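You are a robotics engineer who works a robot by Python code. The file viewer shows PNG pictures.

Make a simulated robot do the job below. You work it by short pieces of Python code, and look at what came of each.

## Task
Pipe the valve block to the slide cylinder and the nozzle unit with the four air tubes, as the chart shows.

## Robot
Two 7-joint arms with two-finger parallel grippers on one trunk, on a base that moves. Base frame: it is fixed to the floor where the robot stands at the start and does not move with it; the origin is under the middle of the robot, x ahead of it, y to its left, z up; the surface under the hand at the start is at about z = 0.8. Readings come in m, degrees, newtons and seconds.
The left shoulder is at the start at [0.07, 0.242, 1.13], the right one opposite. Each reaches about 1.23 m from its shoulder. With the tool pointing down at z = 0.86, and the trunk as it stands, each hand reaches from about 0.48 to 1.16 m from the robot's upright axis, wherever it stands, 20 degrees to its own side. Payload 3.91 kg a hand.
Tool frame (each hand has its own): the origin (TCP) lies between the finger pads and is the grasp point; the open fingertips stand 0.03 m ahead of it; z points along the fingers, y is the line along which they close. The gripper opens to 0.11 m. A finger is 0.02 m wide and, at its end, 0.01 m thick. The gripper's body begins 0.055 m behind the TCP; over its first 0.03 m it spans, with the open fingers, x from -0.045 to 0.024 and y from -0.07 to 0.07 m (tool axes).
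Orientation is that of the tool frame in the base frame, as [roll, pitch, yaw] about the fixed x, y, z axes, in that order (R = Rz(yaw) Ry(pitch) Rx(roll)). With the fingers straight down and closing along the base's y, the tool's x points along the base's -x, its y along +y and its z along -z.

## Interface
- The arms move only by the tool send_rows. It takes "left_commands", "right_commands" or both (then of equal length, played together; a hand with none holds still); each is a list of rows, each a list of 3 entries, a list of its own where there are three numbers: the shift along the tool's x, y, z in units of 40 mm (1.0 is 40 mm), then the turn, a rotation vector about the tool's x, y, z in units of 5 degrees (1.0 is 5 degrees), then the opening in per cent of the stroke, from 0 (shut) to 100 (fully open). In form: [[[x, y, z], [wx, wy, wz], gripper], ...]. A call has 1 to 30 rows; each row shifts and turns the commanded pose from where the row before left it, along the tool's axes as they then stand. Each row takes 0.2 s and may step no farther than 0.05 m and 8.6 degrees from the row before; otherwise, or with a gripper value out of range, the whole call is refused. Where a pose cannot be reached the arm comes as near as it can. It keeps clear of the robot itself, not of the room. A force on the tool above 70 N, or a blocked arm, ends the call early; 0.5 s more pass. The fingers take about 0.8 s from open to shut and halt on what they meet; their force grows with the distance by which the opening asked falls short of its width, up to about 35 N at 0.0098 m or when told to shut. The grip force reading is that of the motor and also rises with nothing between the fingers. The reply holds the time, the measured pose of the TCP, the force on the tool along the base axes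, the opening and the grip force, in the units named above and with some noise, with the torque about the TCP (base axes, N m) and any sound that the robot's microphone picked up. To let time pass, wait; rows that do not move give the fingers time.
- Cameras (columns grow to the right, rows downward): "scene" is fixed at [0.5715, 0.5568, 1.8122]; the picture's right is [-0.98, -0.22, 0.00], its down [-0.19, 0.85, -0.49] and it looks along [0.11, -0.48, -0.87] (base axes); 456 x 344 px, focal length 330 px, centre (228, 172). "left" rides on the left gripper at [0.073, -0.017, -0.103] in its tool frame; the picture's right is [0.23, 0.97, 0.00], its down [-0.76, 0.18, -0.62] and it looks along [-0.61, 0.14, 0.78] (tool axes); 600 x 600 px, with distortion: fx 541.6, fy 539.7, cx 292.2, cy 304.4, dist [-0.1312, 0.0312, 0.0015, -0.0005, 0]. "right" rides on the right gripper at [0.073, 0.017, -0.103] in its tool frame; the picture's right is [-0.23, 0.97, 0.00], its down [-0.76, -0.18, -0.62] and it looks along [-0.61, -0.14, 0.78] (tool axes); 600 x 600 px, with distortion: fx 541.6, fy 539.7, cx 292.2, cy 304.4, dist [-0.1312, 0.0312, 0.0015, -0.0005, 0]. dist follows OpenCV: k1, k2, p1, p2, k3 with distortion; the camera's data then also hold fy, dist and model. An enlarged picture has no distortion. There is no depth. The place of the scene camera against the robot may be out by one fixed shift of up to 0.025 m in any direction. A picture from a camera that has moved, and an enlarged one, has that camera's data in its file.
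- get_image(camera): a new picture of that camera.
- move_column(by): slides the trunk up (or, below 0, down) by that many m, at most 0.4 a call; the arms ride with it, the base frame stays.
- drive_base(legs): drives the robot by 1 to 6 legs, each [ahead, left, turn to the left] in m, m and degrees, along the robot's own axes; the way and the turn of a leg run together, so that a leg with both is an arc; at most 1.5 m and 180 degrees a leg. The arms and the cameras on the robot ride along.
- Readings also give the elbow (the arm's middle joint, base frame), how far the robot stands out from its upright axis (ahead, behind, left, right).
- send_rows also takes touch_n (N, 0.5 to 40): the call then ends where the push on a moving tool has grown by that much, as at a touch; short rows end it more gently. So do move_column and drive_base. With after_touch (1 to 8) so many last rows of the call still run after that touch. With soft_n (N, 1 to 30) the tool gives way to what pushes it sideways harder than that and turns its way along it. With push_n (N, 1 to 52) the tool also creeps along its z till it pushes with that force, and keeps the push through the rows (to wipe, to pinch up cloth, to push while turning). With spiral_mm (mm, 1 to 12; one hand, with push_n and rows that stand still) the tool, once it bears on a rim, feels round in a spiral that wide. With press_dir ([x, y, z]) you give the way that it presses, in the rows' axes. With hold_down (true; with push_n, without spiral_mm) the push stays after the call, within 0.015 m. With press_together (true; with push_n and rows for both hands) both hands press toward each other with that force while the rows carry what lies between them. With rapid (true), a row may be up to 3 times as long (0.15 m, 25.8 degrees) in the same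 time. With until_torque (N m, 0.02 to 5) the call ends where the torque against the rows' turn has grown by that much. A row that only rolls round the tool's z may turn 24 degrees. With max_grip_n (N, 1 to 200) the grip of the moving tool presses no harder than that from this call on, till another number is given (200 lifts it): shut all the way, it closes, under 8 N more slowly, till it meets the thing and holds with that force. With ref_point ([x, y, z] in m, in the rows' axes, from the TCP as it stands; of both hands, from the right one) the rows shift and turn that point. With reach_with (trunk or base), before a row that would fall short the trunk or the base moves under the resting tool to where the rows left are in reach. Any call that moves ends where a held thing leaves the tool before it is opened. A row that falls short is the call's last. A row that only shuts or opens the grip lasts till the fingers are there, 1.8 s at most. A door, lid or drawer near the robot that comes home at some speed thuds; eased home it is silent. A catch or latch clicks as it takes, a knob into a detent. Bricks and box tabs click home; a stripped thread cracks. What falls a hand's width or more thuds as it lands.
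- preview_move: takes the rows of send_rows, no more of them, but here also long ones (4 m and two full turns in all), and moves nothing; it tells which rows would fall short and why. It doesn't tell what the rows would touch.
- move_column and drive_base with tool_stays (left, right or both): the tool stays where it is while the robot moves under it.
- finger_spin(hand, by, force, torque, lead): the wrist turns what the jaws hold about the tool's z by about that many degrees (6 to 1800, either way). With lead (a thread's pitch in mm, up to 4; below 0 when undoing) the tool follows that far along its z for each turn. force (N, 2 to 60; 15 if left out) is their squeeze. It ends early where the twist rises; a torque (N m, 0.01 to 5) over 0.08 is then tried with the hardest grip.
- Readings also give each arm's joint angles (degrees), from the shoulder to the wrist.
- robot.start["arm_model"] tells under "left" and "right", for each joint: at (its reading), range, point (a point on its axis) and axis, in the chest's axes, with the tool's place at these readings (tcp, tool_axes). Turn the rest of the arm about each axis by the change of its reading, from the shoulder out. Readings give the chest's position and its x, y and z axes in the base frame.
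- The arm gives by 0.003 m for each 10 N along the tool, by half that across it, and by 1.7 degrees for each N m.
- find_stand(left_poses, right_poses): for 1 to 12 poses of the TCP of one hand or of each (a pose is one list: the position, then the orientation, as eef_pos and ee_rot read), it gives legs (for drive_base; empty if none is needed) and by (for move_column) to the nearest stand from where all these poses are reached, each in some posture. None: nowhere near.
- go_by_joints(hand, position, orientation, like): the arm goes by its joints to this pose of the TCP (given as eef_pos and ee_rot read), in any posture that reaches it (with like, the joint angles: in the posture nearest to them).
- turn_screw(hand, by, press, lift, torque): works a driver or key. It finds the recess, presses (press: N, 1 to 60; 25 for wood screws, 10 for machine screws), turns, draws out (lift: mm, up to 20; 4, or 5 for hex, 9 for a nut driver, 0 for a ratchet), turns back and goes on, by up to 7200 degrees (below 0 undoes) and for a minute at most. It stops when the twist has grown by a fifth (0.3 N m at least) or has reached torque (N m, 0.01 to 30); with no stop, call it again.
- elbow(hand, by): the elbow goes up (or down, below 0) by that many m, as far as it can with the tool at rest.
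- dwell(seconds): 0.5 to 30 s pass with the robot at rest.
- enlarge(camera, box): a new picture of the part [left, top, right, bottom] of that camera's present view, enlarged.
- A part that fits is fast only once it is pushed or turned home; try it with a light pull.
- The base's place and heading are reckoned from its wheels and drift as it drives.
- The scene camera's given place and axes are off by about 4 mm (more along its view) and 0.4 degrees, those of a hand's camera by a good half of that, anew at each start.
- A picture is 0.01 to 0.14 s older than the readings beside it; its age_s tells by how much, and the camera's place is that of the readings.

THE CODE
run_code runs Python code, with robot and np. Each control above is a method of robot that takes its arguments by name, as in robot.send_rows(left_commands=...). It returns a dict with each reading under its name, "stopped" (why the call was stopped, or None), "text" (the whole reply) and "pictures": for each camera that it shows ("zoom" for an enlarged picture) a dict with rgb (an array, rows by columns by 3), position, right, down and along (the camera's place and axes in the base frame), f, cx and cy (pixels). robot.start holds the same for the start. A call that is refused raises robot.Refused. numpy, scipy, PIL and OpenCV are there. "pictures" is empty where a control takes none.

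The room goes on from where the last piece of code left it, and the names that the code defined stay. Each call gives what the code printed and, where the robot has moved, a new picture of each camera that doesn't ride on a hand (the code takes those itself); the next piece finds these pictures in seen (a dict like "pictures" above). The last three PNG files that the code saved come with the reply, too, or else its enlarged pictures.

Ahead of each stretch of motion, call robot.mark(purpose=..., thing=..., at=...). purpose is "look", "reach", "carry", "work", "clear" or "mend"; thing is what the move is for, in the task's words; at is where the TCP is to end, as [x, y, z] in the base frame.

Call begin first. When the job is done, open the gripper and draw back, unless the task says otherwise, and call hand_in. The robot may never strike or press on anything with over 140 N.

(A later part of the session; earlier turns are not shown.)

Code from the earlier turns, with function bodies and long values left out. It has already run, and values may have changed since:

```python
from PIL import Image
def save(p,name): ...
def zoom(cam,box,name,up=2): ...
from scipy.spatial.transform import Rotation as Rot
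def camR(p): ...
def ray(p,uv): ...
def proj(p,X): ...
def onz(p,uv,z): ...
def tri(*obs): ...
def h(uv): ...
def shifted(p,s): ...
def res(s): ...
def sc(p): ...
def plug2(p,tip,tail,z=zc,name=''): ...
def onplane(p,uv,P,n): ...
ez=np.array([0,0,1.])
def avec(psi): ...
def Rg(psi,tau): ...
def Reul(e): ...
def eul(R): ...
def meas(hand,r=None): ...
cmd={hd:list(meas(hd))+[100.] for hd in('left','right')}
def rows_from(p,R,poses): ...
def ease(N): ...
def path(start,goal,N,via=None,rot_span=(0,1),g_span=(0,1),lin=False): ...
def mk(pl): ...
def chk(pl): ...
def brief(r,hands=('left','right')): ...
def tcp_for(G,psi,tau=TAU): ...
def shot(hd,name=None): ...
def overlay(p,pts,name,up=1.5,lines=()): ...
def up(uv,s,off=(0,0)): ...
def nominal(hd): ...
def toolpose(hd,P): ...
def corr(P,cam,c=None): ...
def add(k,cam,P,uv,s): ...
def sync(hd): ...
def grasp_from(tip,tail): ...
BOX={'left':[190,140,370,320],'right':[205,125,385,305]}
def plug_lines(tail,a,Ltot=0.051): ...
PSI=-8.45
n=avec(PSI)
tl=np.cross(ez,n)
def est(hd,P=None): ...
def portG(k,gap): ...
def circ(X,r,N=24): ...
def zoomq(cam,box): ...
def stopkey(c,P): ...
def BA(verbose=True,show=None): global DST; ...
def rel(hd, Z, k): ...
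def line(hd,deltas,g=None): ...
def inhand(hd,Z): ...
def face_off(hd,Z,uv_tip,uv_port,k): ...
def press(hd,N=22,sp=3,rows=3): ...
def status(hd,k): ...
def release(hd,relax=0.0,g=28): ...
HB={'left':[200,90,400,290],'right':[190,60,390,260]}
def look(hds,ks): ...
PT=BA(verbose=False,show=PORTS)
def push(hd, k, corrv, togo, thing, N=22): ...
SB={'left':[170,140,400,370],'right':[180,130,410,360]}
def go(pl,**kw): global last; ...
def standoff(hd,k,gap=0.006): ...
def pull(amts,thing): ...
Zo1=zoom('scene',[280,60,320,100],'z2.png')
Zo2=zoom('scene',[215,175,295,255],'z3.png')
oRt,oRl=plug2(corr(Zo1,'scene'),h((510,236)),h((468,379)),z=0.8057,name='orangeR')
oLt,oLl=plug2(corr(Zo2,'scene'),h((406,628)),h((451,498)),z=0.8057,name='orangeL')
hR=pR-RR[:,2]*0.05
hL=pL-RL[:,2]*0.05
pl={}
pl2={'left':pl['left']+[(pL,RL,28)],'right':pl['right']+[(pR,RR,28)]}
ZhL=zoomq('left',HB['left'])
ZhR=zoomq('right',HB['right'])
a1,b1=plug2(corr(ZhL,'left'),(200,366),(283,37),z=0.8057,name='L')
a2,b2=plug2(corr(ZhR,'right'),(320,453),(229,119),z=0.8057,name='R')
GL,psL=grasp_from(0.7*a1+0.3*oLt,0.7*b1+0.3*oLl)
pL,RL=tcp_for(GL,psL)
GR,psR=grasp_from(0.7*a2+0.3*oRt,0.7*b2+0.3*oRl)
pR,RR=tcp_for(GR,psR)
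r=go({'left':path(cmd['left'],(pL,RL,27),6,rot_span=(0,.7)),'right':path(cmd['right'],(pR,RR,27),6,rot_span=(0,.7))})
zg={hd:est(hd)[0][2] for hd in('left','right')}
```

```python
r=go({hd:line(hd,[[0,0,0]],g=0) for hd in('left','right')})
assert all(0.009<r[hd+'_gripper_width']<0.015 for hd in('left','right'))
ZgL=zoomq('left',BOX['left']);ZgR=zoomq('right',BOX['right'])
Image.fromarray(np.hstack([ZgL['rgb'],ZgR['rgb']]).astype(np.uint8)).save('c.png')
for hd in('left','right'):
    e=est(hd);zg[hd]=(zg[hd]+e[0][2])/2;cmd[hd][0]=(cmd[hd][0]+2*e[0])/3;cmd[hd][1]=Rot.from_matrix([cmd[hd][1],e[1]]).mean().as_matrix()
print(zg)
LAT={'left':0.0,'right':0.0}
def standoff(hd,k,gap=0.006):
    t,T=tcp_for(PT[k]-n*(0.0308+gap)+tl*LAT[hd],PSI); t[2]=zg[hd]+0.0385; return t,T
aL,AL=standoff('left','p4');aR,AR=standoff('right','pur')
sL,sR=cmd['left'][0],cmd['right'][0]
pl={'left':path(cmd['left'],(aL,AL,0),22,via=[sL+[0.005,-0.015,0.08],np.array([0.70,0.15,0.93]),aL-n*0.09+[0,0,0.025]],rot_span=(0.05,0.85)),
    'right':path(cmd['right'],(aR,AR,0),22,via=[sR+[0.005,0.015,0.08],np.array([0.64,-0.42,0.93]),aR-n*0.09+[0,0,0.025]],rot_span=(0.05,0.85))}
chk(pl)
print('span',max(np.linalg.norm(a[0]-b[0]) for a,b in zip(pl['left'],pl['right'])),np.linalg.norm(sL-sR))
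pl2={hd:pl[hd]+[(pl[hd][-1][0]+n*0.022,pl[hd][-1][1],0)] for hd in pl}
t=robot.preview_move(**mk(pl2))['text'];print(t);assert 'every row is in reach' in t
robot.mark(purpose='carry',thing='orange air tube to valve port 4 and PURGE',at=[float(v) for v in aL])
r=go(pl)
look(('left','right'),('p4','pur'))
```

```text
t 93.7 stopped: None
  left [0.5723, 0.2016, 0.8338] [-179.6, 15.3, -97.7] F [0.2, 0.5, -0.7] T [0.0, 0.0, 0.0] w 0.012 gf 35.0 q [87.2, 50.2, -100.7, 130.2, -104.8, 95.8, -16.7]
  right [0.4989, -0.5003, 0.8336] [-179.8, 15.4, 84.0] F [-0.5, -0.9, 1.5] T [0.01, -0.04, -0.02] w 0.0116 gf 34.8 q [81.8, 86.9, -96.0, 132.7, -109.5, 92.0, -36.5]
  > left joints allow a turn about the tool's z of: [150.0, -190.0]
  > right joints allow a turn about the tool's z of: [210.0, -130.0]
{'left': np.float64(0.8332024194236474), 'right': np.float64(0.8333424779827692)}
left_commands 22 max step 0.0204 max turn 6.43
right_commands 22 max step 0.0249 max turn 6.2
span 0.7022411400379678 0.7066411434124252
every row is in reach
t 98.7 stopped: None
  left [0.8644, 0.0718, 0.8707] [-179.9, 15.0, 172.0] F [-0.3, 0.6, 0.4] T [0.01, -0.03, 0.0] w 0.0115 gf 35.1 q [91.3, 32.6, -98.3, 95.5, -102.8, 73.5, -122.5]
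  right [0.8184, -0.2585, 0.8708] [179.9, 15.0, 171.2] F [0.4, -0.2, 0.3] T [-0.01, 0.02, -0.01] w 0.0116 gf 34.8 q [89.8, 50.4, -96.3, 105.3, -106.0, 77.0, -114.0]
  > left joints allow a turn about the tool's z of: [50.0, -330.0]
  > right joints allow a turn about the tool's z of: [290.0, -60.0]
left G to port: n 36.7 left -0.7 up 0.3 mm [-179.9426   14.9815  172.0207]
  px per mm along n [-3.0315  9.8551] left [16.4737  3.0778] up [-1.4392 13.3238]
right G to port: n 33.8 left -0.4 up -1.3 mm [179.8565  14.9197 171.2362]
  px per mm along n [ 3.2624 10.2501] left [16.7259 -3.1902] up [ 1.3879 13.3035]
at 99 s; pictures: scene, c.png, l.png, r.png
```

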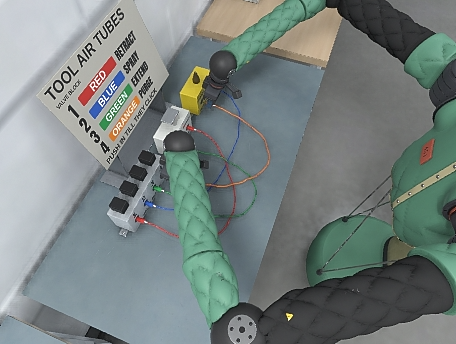

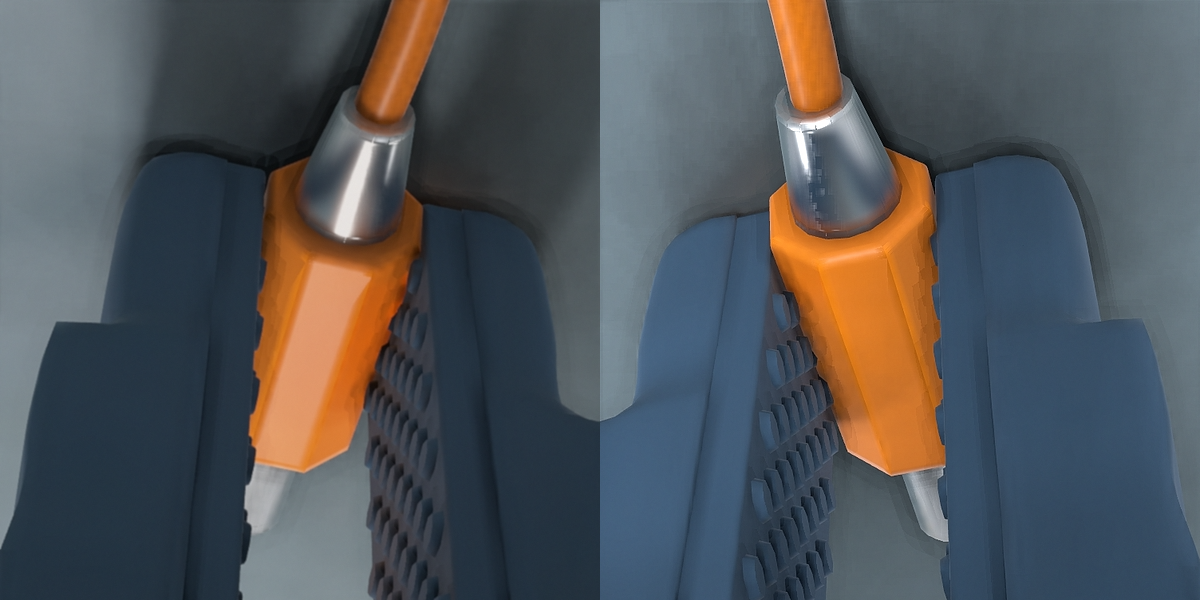

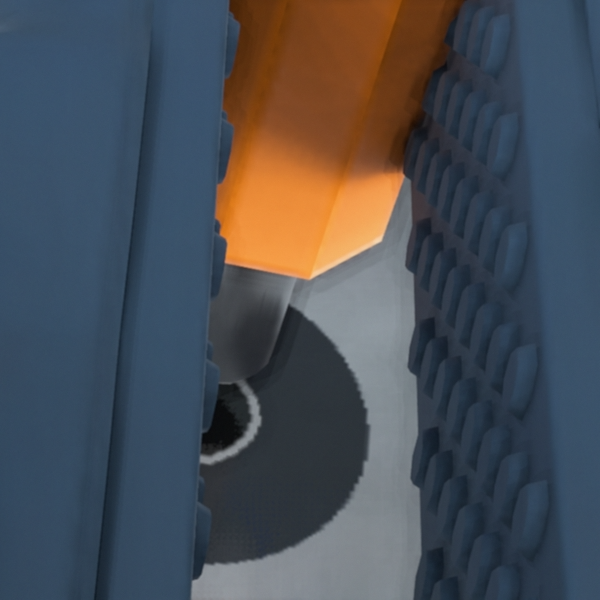

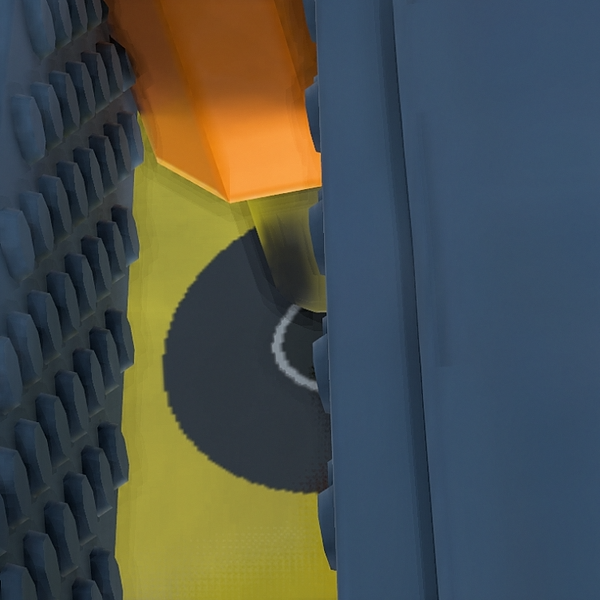

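```python
r=push('left','p4',-tl*0.0007+ez*0.002,0.016,'orange air tube into valve port 4')
save(zoomq('left',SB['left']),'l.png')
Zs=zoom('scene',[190,82,225,117],'z.png')
look(('right',),('pur',))
```

```text
t 102.5 stopped: stopped in row 17 (left hand): the force on the tool changed by as much as was asked; the commanded pose now lies on the row's line, as far along as the tool got
  left [0.8844, 0.0678, 0.8721] [-179.9, 14.0, 172.0] F [-4.6, 1.9, -0.7] T [0.04, 0.17, -0.02] w 0.0115 gf 35.3 q [91.1, 31.0, -97.8, 91.7, -101.2, 74.0, -125.0]
  > left joints allow a turn about the tool's z of: [40.0, -330.0]
  > heard: snap
  > stopped in row 17 (left hand): the force on the tool changed by as much as was asked; the commanded pose now lies on the row's line, as far along as the tool got
left G to port: n 17.1 left 0.2 up -0.8 mm [-179.8938   13.9505  172.0043]
z.png (344, 456, 3) 3242.9 429.5 884.6
right G to port: n 33.7 left -0.3 up -1.2 mm [179.8631  14.9112 171.2279]
  px per mm along n [ 3.2624 10.2501] left [16.725  -3.1908] up [ 1.3832 13.3012]
at 102 s; pictures: scene, l.png, z.png, r.png
```

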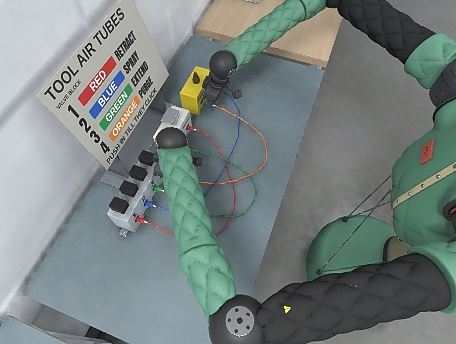

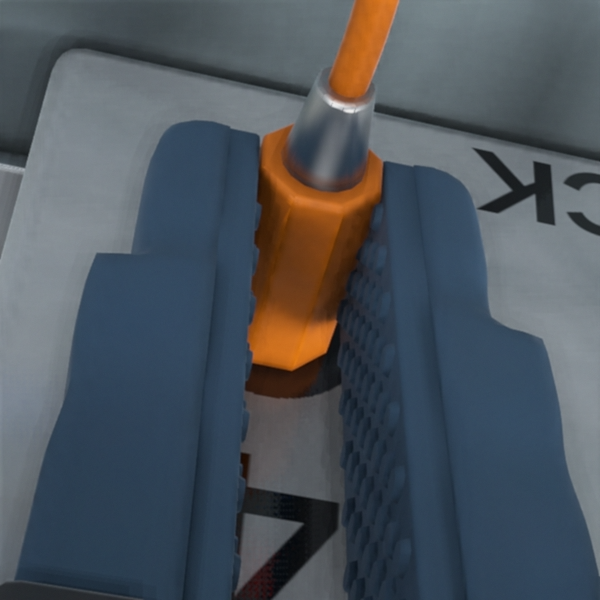

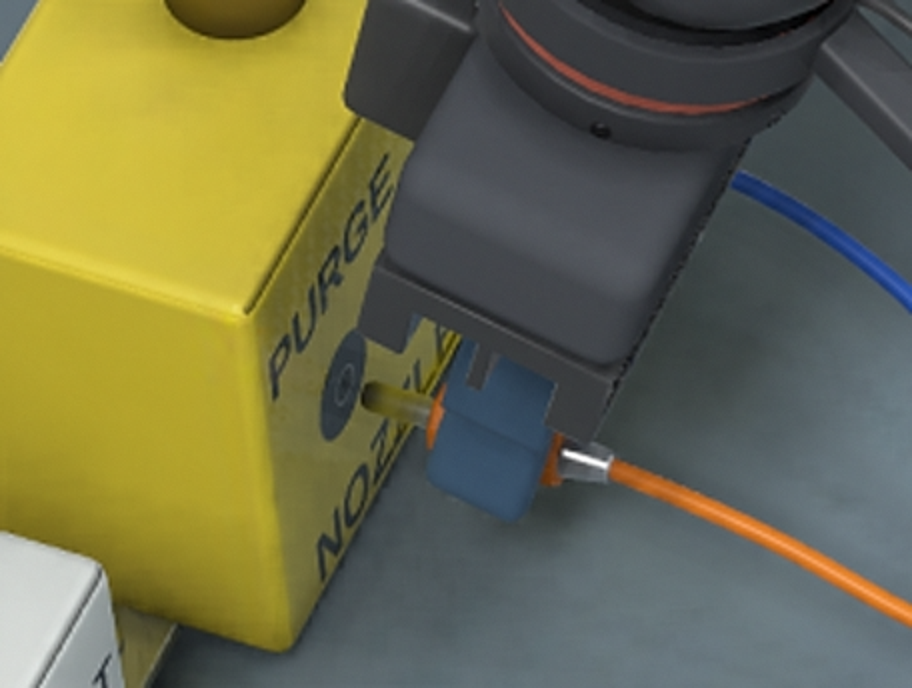

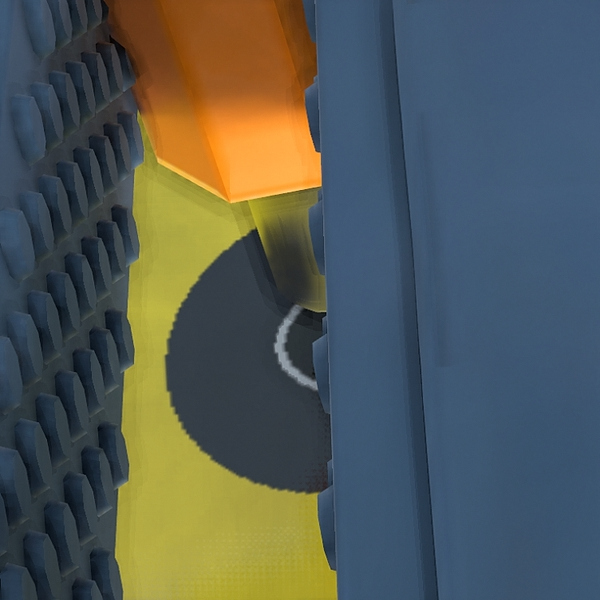

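```python
r=push('right','pur',tl*0.0003+ez*0.0014,0.0162,'orange air tube into PURGE')
save(zoomq('right',SB['right']),'r.png')
```

```text
t 106.6 stopped: stopped in row 18 (right hand): the force on the tool changed by as much as was asked; the commanded pose now lies on the row's line, as far along as the tool got
  right [0.8377, -0.2618, 0.8725] [179.9, 14.2, 171.2] F [-3.0, -1.4, -0.1] T [-0.05, 0.03, -0.06] w 0.0116 gf 35.3 q [89.6, 49.1, -95.8, 101.8, -104.8, 77.2, -116.2]
  > right joints allow a turn about the tool's z of: [310.0, -50.0]
  > heard: snap
  > stopped in row 18 (right hand): the force on the tool changed by as much as was asked; the commanded pose now lies on the row's line, as far along as the tool got
right G to port: n 14.0 left 0.4 up -1.7 mm [179.8853  14.1012 171.2119]
at 107 s; pictures: scene, r.png
```

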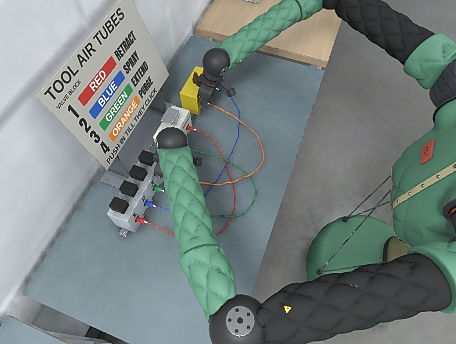

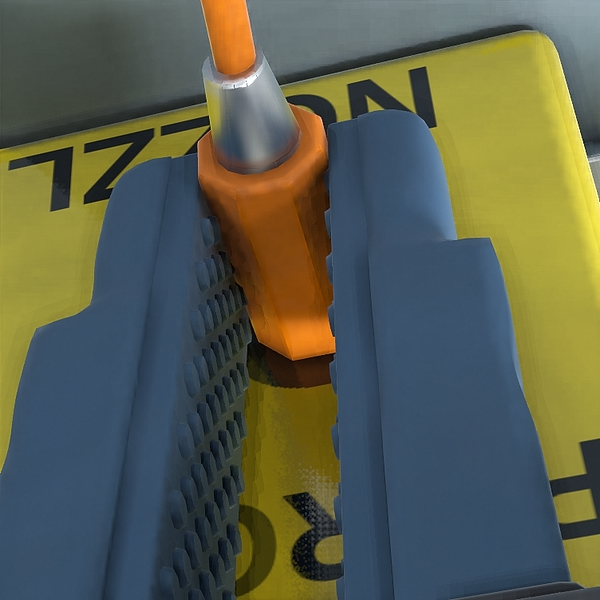

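```python
r=pull({'left':0.0039,'right':0.0039},'orange air tube plugs')
status('left','p4');status('right','pur')
Image.fromarray(np.hstack([zoomq('left',SB['left'])['rgb'],zoomq('right',SB['right'])['rgb']]).astype(np.uint8)).save('c.png')
```

```text
t 107.6 stopped: None
  left [0.8839, 0.0678, 0.8716] [180.0, 15.0, 171.8] F [10.0, -1.3, 1.6] T [-0.06, -0.29, 0.0] w 0.0115 gf 34.9 q [91.2, 31.3, -97.9, 92.6, -102.4, 73.5, -124.3]
  right [0.8376, -0.261, 0.8704] [179.6, 15.4, 171.1] F [10.2, -0.7, -0.6] T [-0.01, -0.23, 0.02] w 0.0116 gf 34.5 q [89.6, 49.6, -95.7, 102.9, -106.0, 76.5, -115.4]
  > left joints allow a turn about the tool's z of: [40.0, -330.0]
  > right joints allow a turn about the tool's z of: [290.0, -50.0]
left mean force [9.06, -0.9, 1.29]
right mean force [9.01, -0.4, -0.38]
left G to port: n 17.4 left 0.4 up -0.5 mm [-179.986    14.9603  171.8579]
right G to port: n 14.1 left 0.2 up -0.8 mm [179.6033  15.3351 171.1277]
at 108 s; pictures: scene, c.png
```

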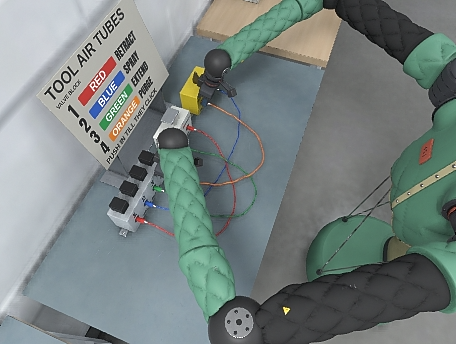

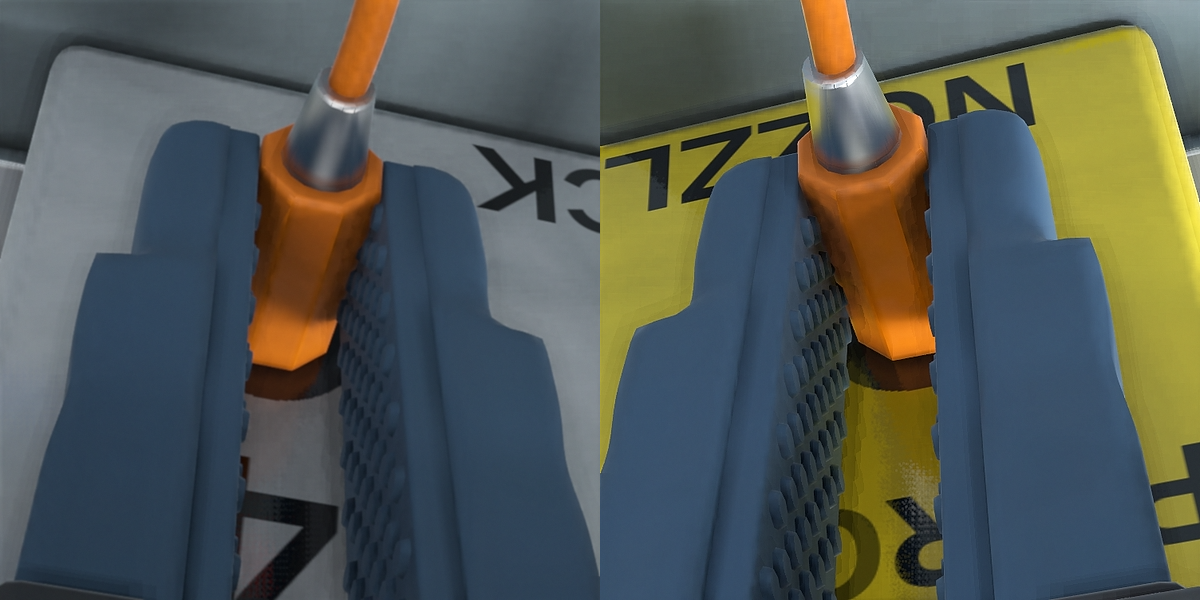

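```python
pl={}
for hd,goal in(('left',np.array([0.68,0.14,1.03])),('right',np.array([0.66,-0.24,1.03]))):
    ps=release(hd,0.002);s=ps[-1];upv=-s[1][:,2]
    ps+=path(s,(goal,s[1],100),13,via=[s[0]+upv*0.12],g_span=(0.3,0.9))
    pl[hd]=ps
chk(pl)
t=robot.preview_move(**mk(pl))['text'];print(t);assert 'every row is in reach' in t
robot.mark(purpose='clear',thing='orange air tube',at=[0.68,0.14,1.03])
r=go({hd:pl[hd][:2] for hd in pl})
assert min(r['left_gripper_width'],r['right_gripper_width'])>0.02
r=go({hd:pl[hd][2:] for hd in pl})
Za=zoom('scene',[115,160,185,235],'za.png');Zb=zoom('scene',[160,75,240,160],'zb.png')
Image.fromarray(np.hstack([shot('left')['rgb'][::-1,::-1],shot('right')['rgb'][::-1,::-1]]).astype(np.uint8)).save('c.png')
```

```text
left_commands 15 max step 0.027 max turn 0.0
right_commands 15 max step 0.0239 max turn 0.0
every row is in reach
t 109.4 stopped: None
  left [0.8832, 0.0678, 0.8712] [-180.0, 14.5, 171.9] F [0.2, -0.1, 0.3] T [0.01, 0.0, 0.03] w 0.0305 gf 0.0 q [91.1, 31.3, -97.8, 92.3, -101.8, 73.7, -124.6]
  right [0.8367, -0.2613, 0.8697] [179.7, 14.8, 171.2] F [0.3, -0.1, 0.5] T [-0.02, 0.04, 0.02] w 0.0307 gf 0.0 q [89.5, 49.4, -95.8, 102.5, -105.5, 76.8, -115.7]
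  > left joints allow a turn about the tool's z of: [40.0, -330.0]
  > right joints allow a turn about the tool's z of: [310.0, -50.0]
t 112.4 stopped: None
  left [0.682, 0.1397, 1.0316] [-179.8, 14.7, 171.9] F [-0.1, -0.5, 0.3] T [0.01, 0.0, -0.01] w 0.1087 gf 0.2 q [101.5, 47.7, -92.8, 122.1, -94.3, 84.5, -113.3]
  right [0.6611, -0.2396, 1.0305] [-179.8, 14.8, 171.2] F [-0.2, 0.6, 0.1] T [-0.02, -0.04, 0.01] w 0.1087 gf 0.1 q [99.2, 57.8, -89.8, 125.9, -96.3, 90.1, -103.3]
  > left joints allow a turn about the tool's z of: [50.0, -280.0]
  > right joints allow a turn about the tool's z of: [270.0, -60.0]
za.png (344, 456, 3) 1513.4 585.8 55.0
zb.png (344, 456, 3) 1335.3 341.3 392.6
at 112 s; pictures: scene, za.png, zb.png, c.png
```

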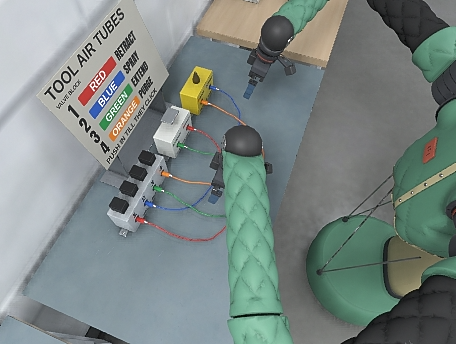

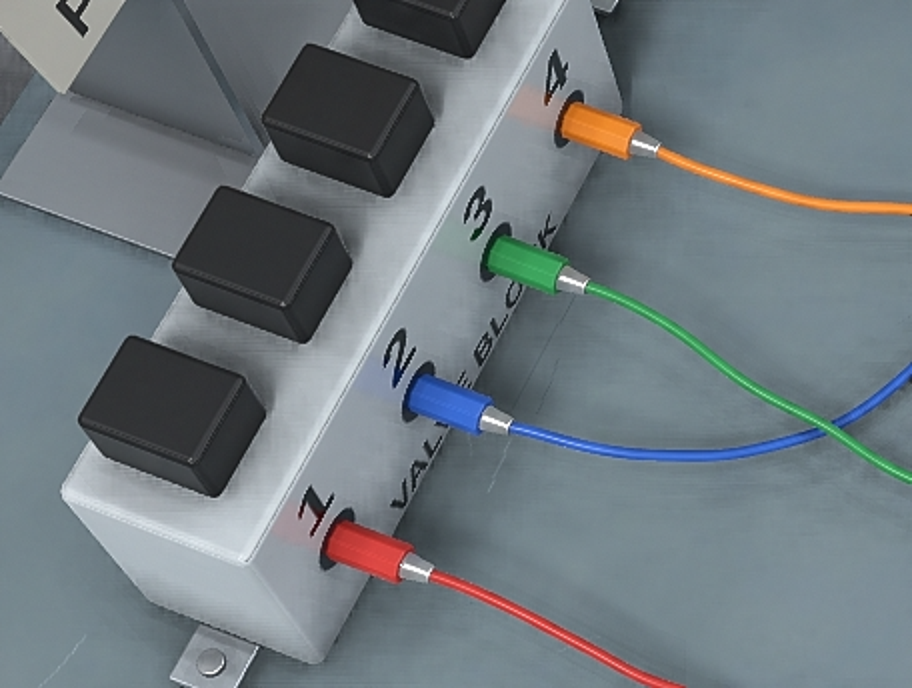

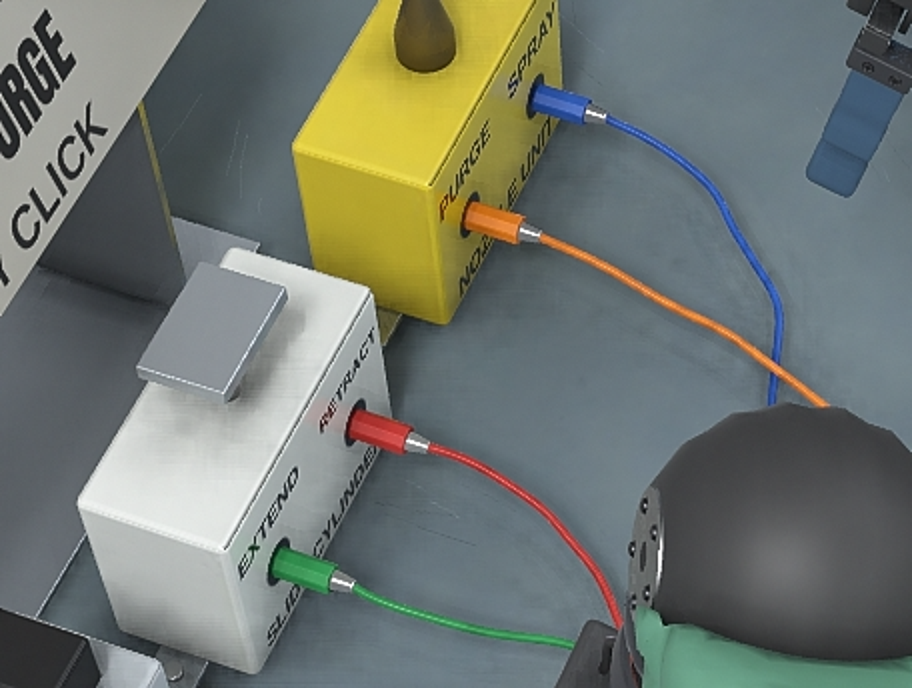

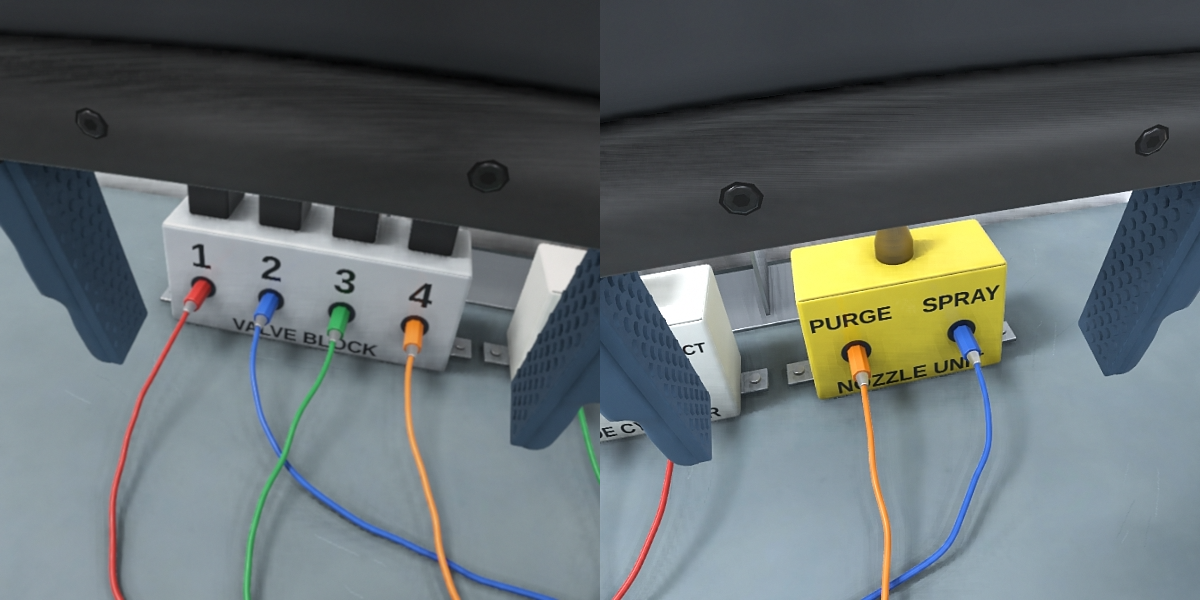

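Request:
hand_in()

```text
Handed in.
```

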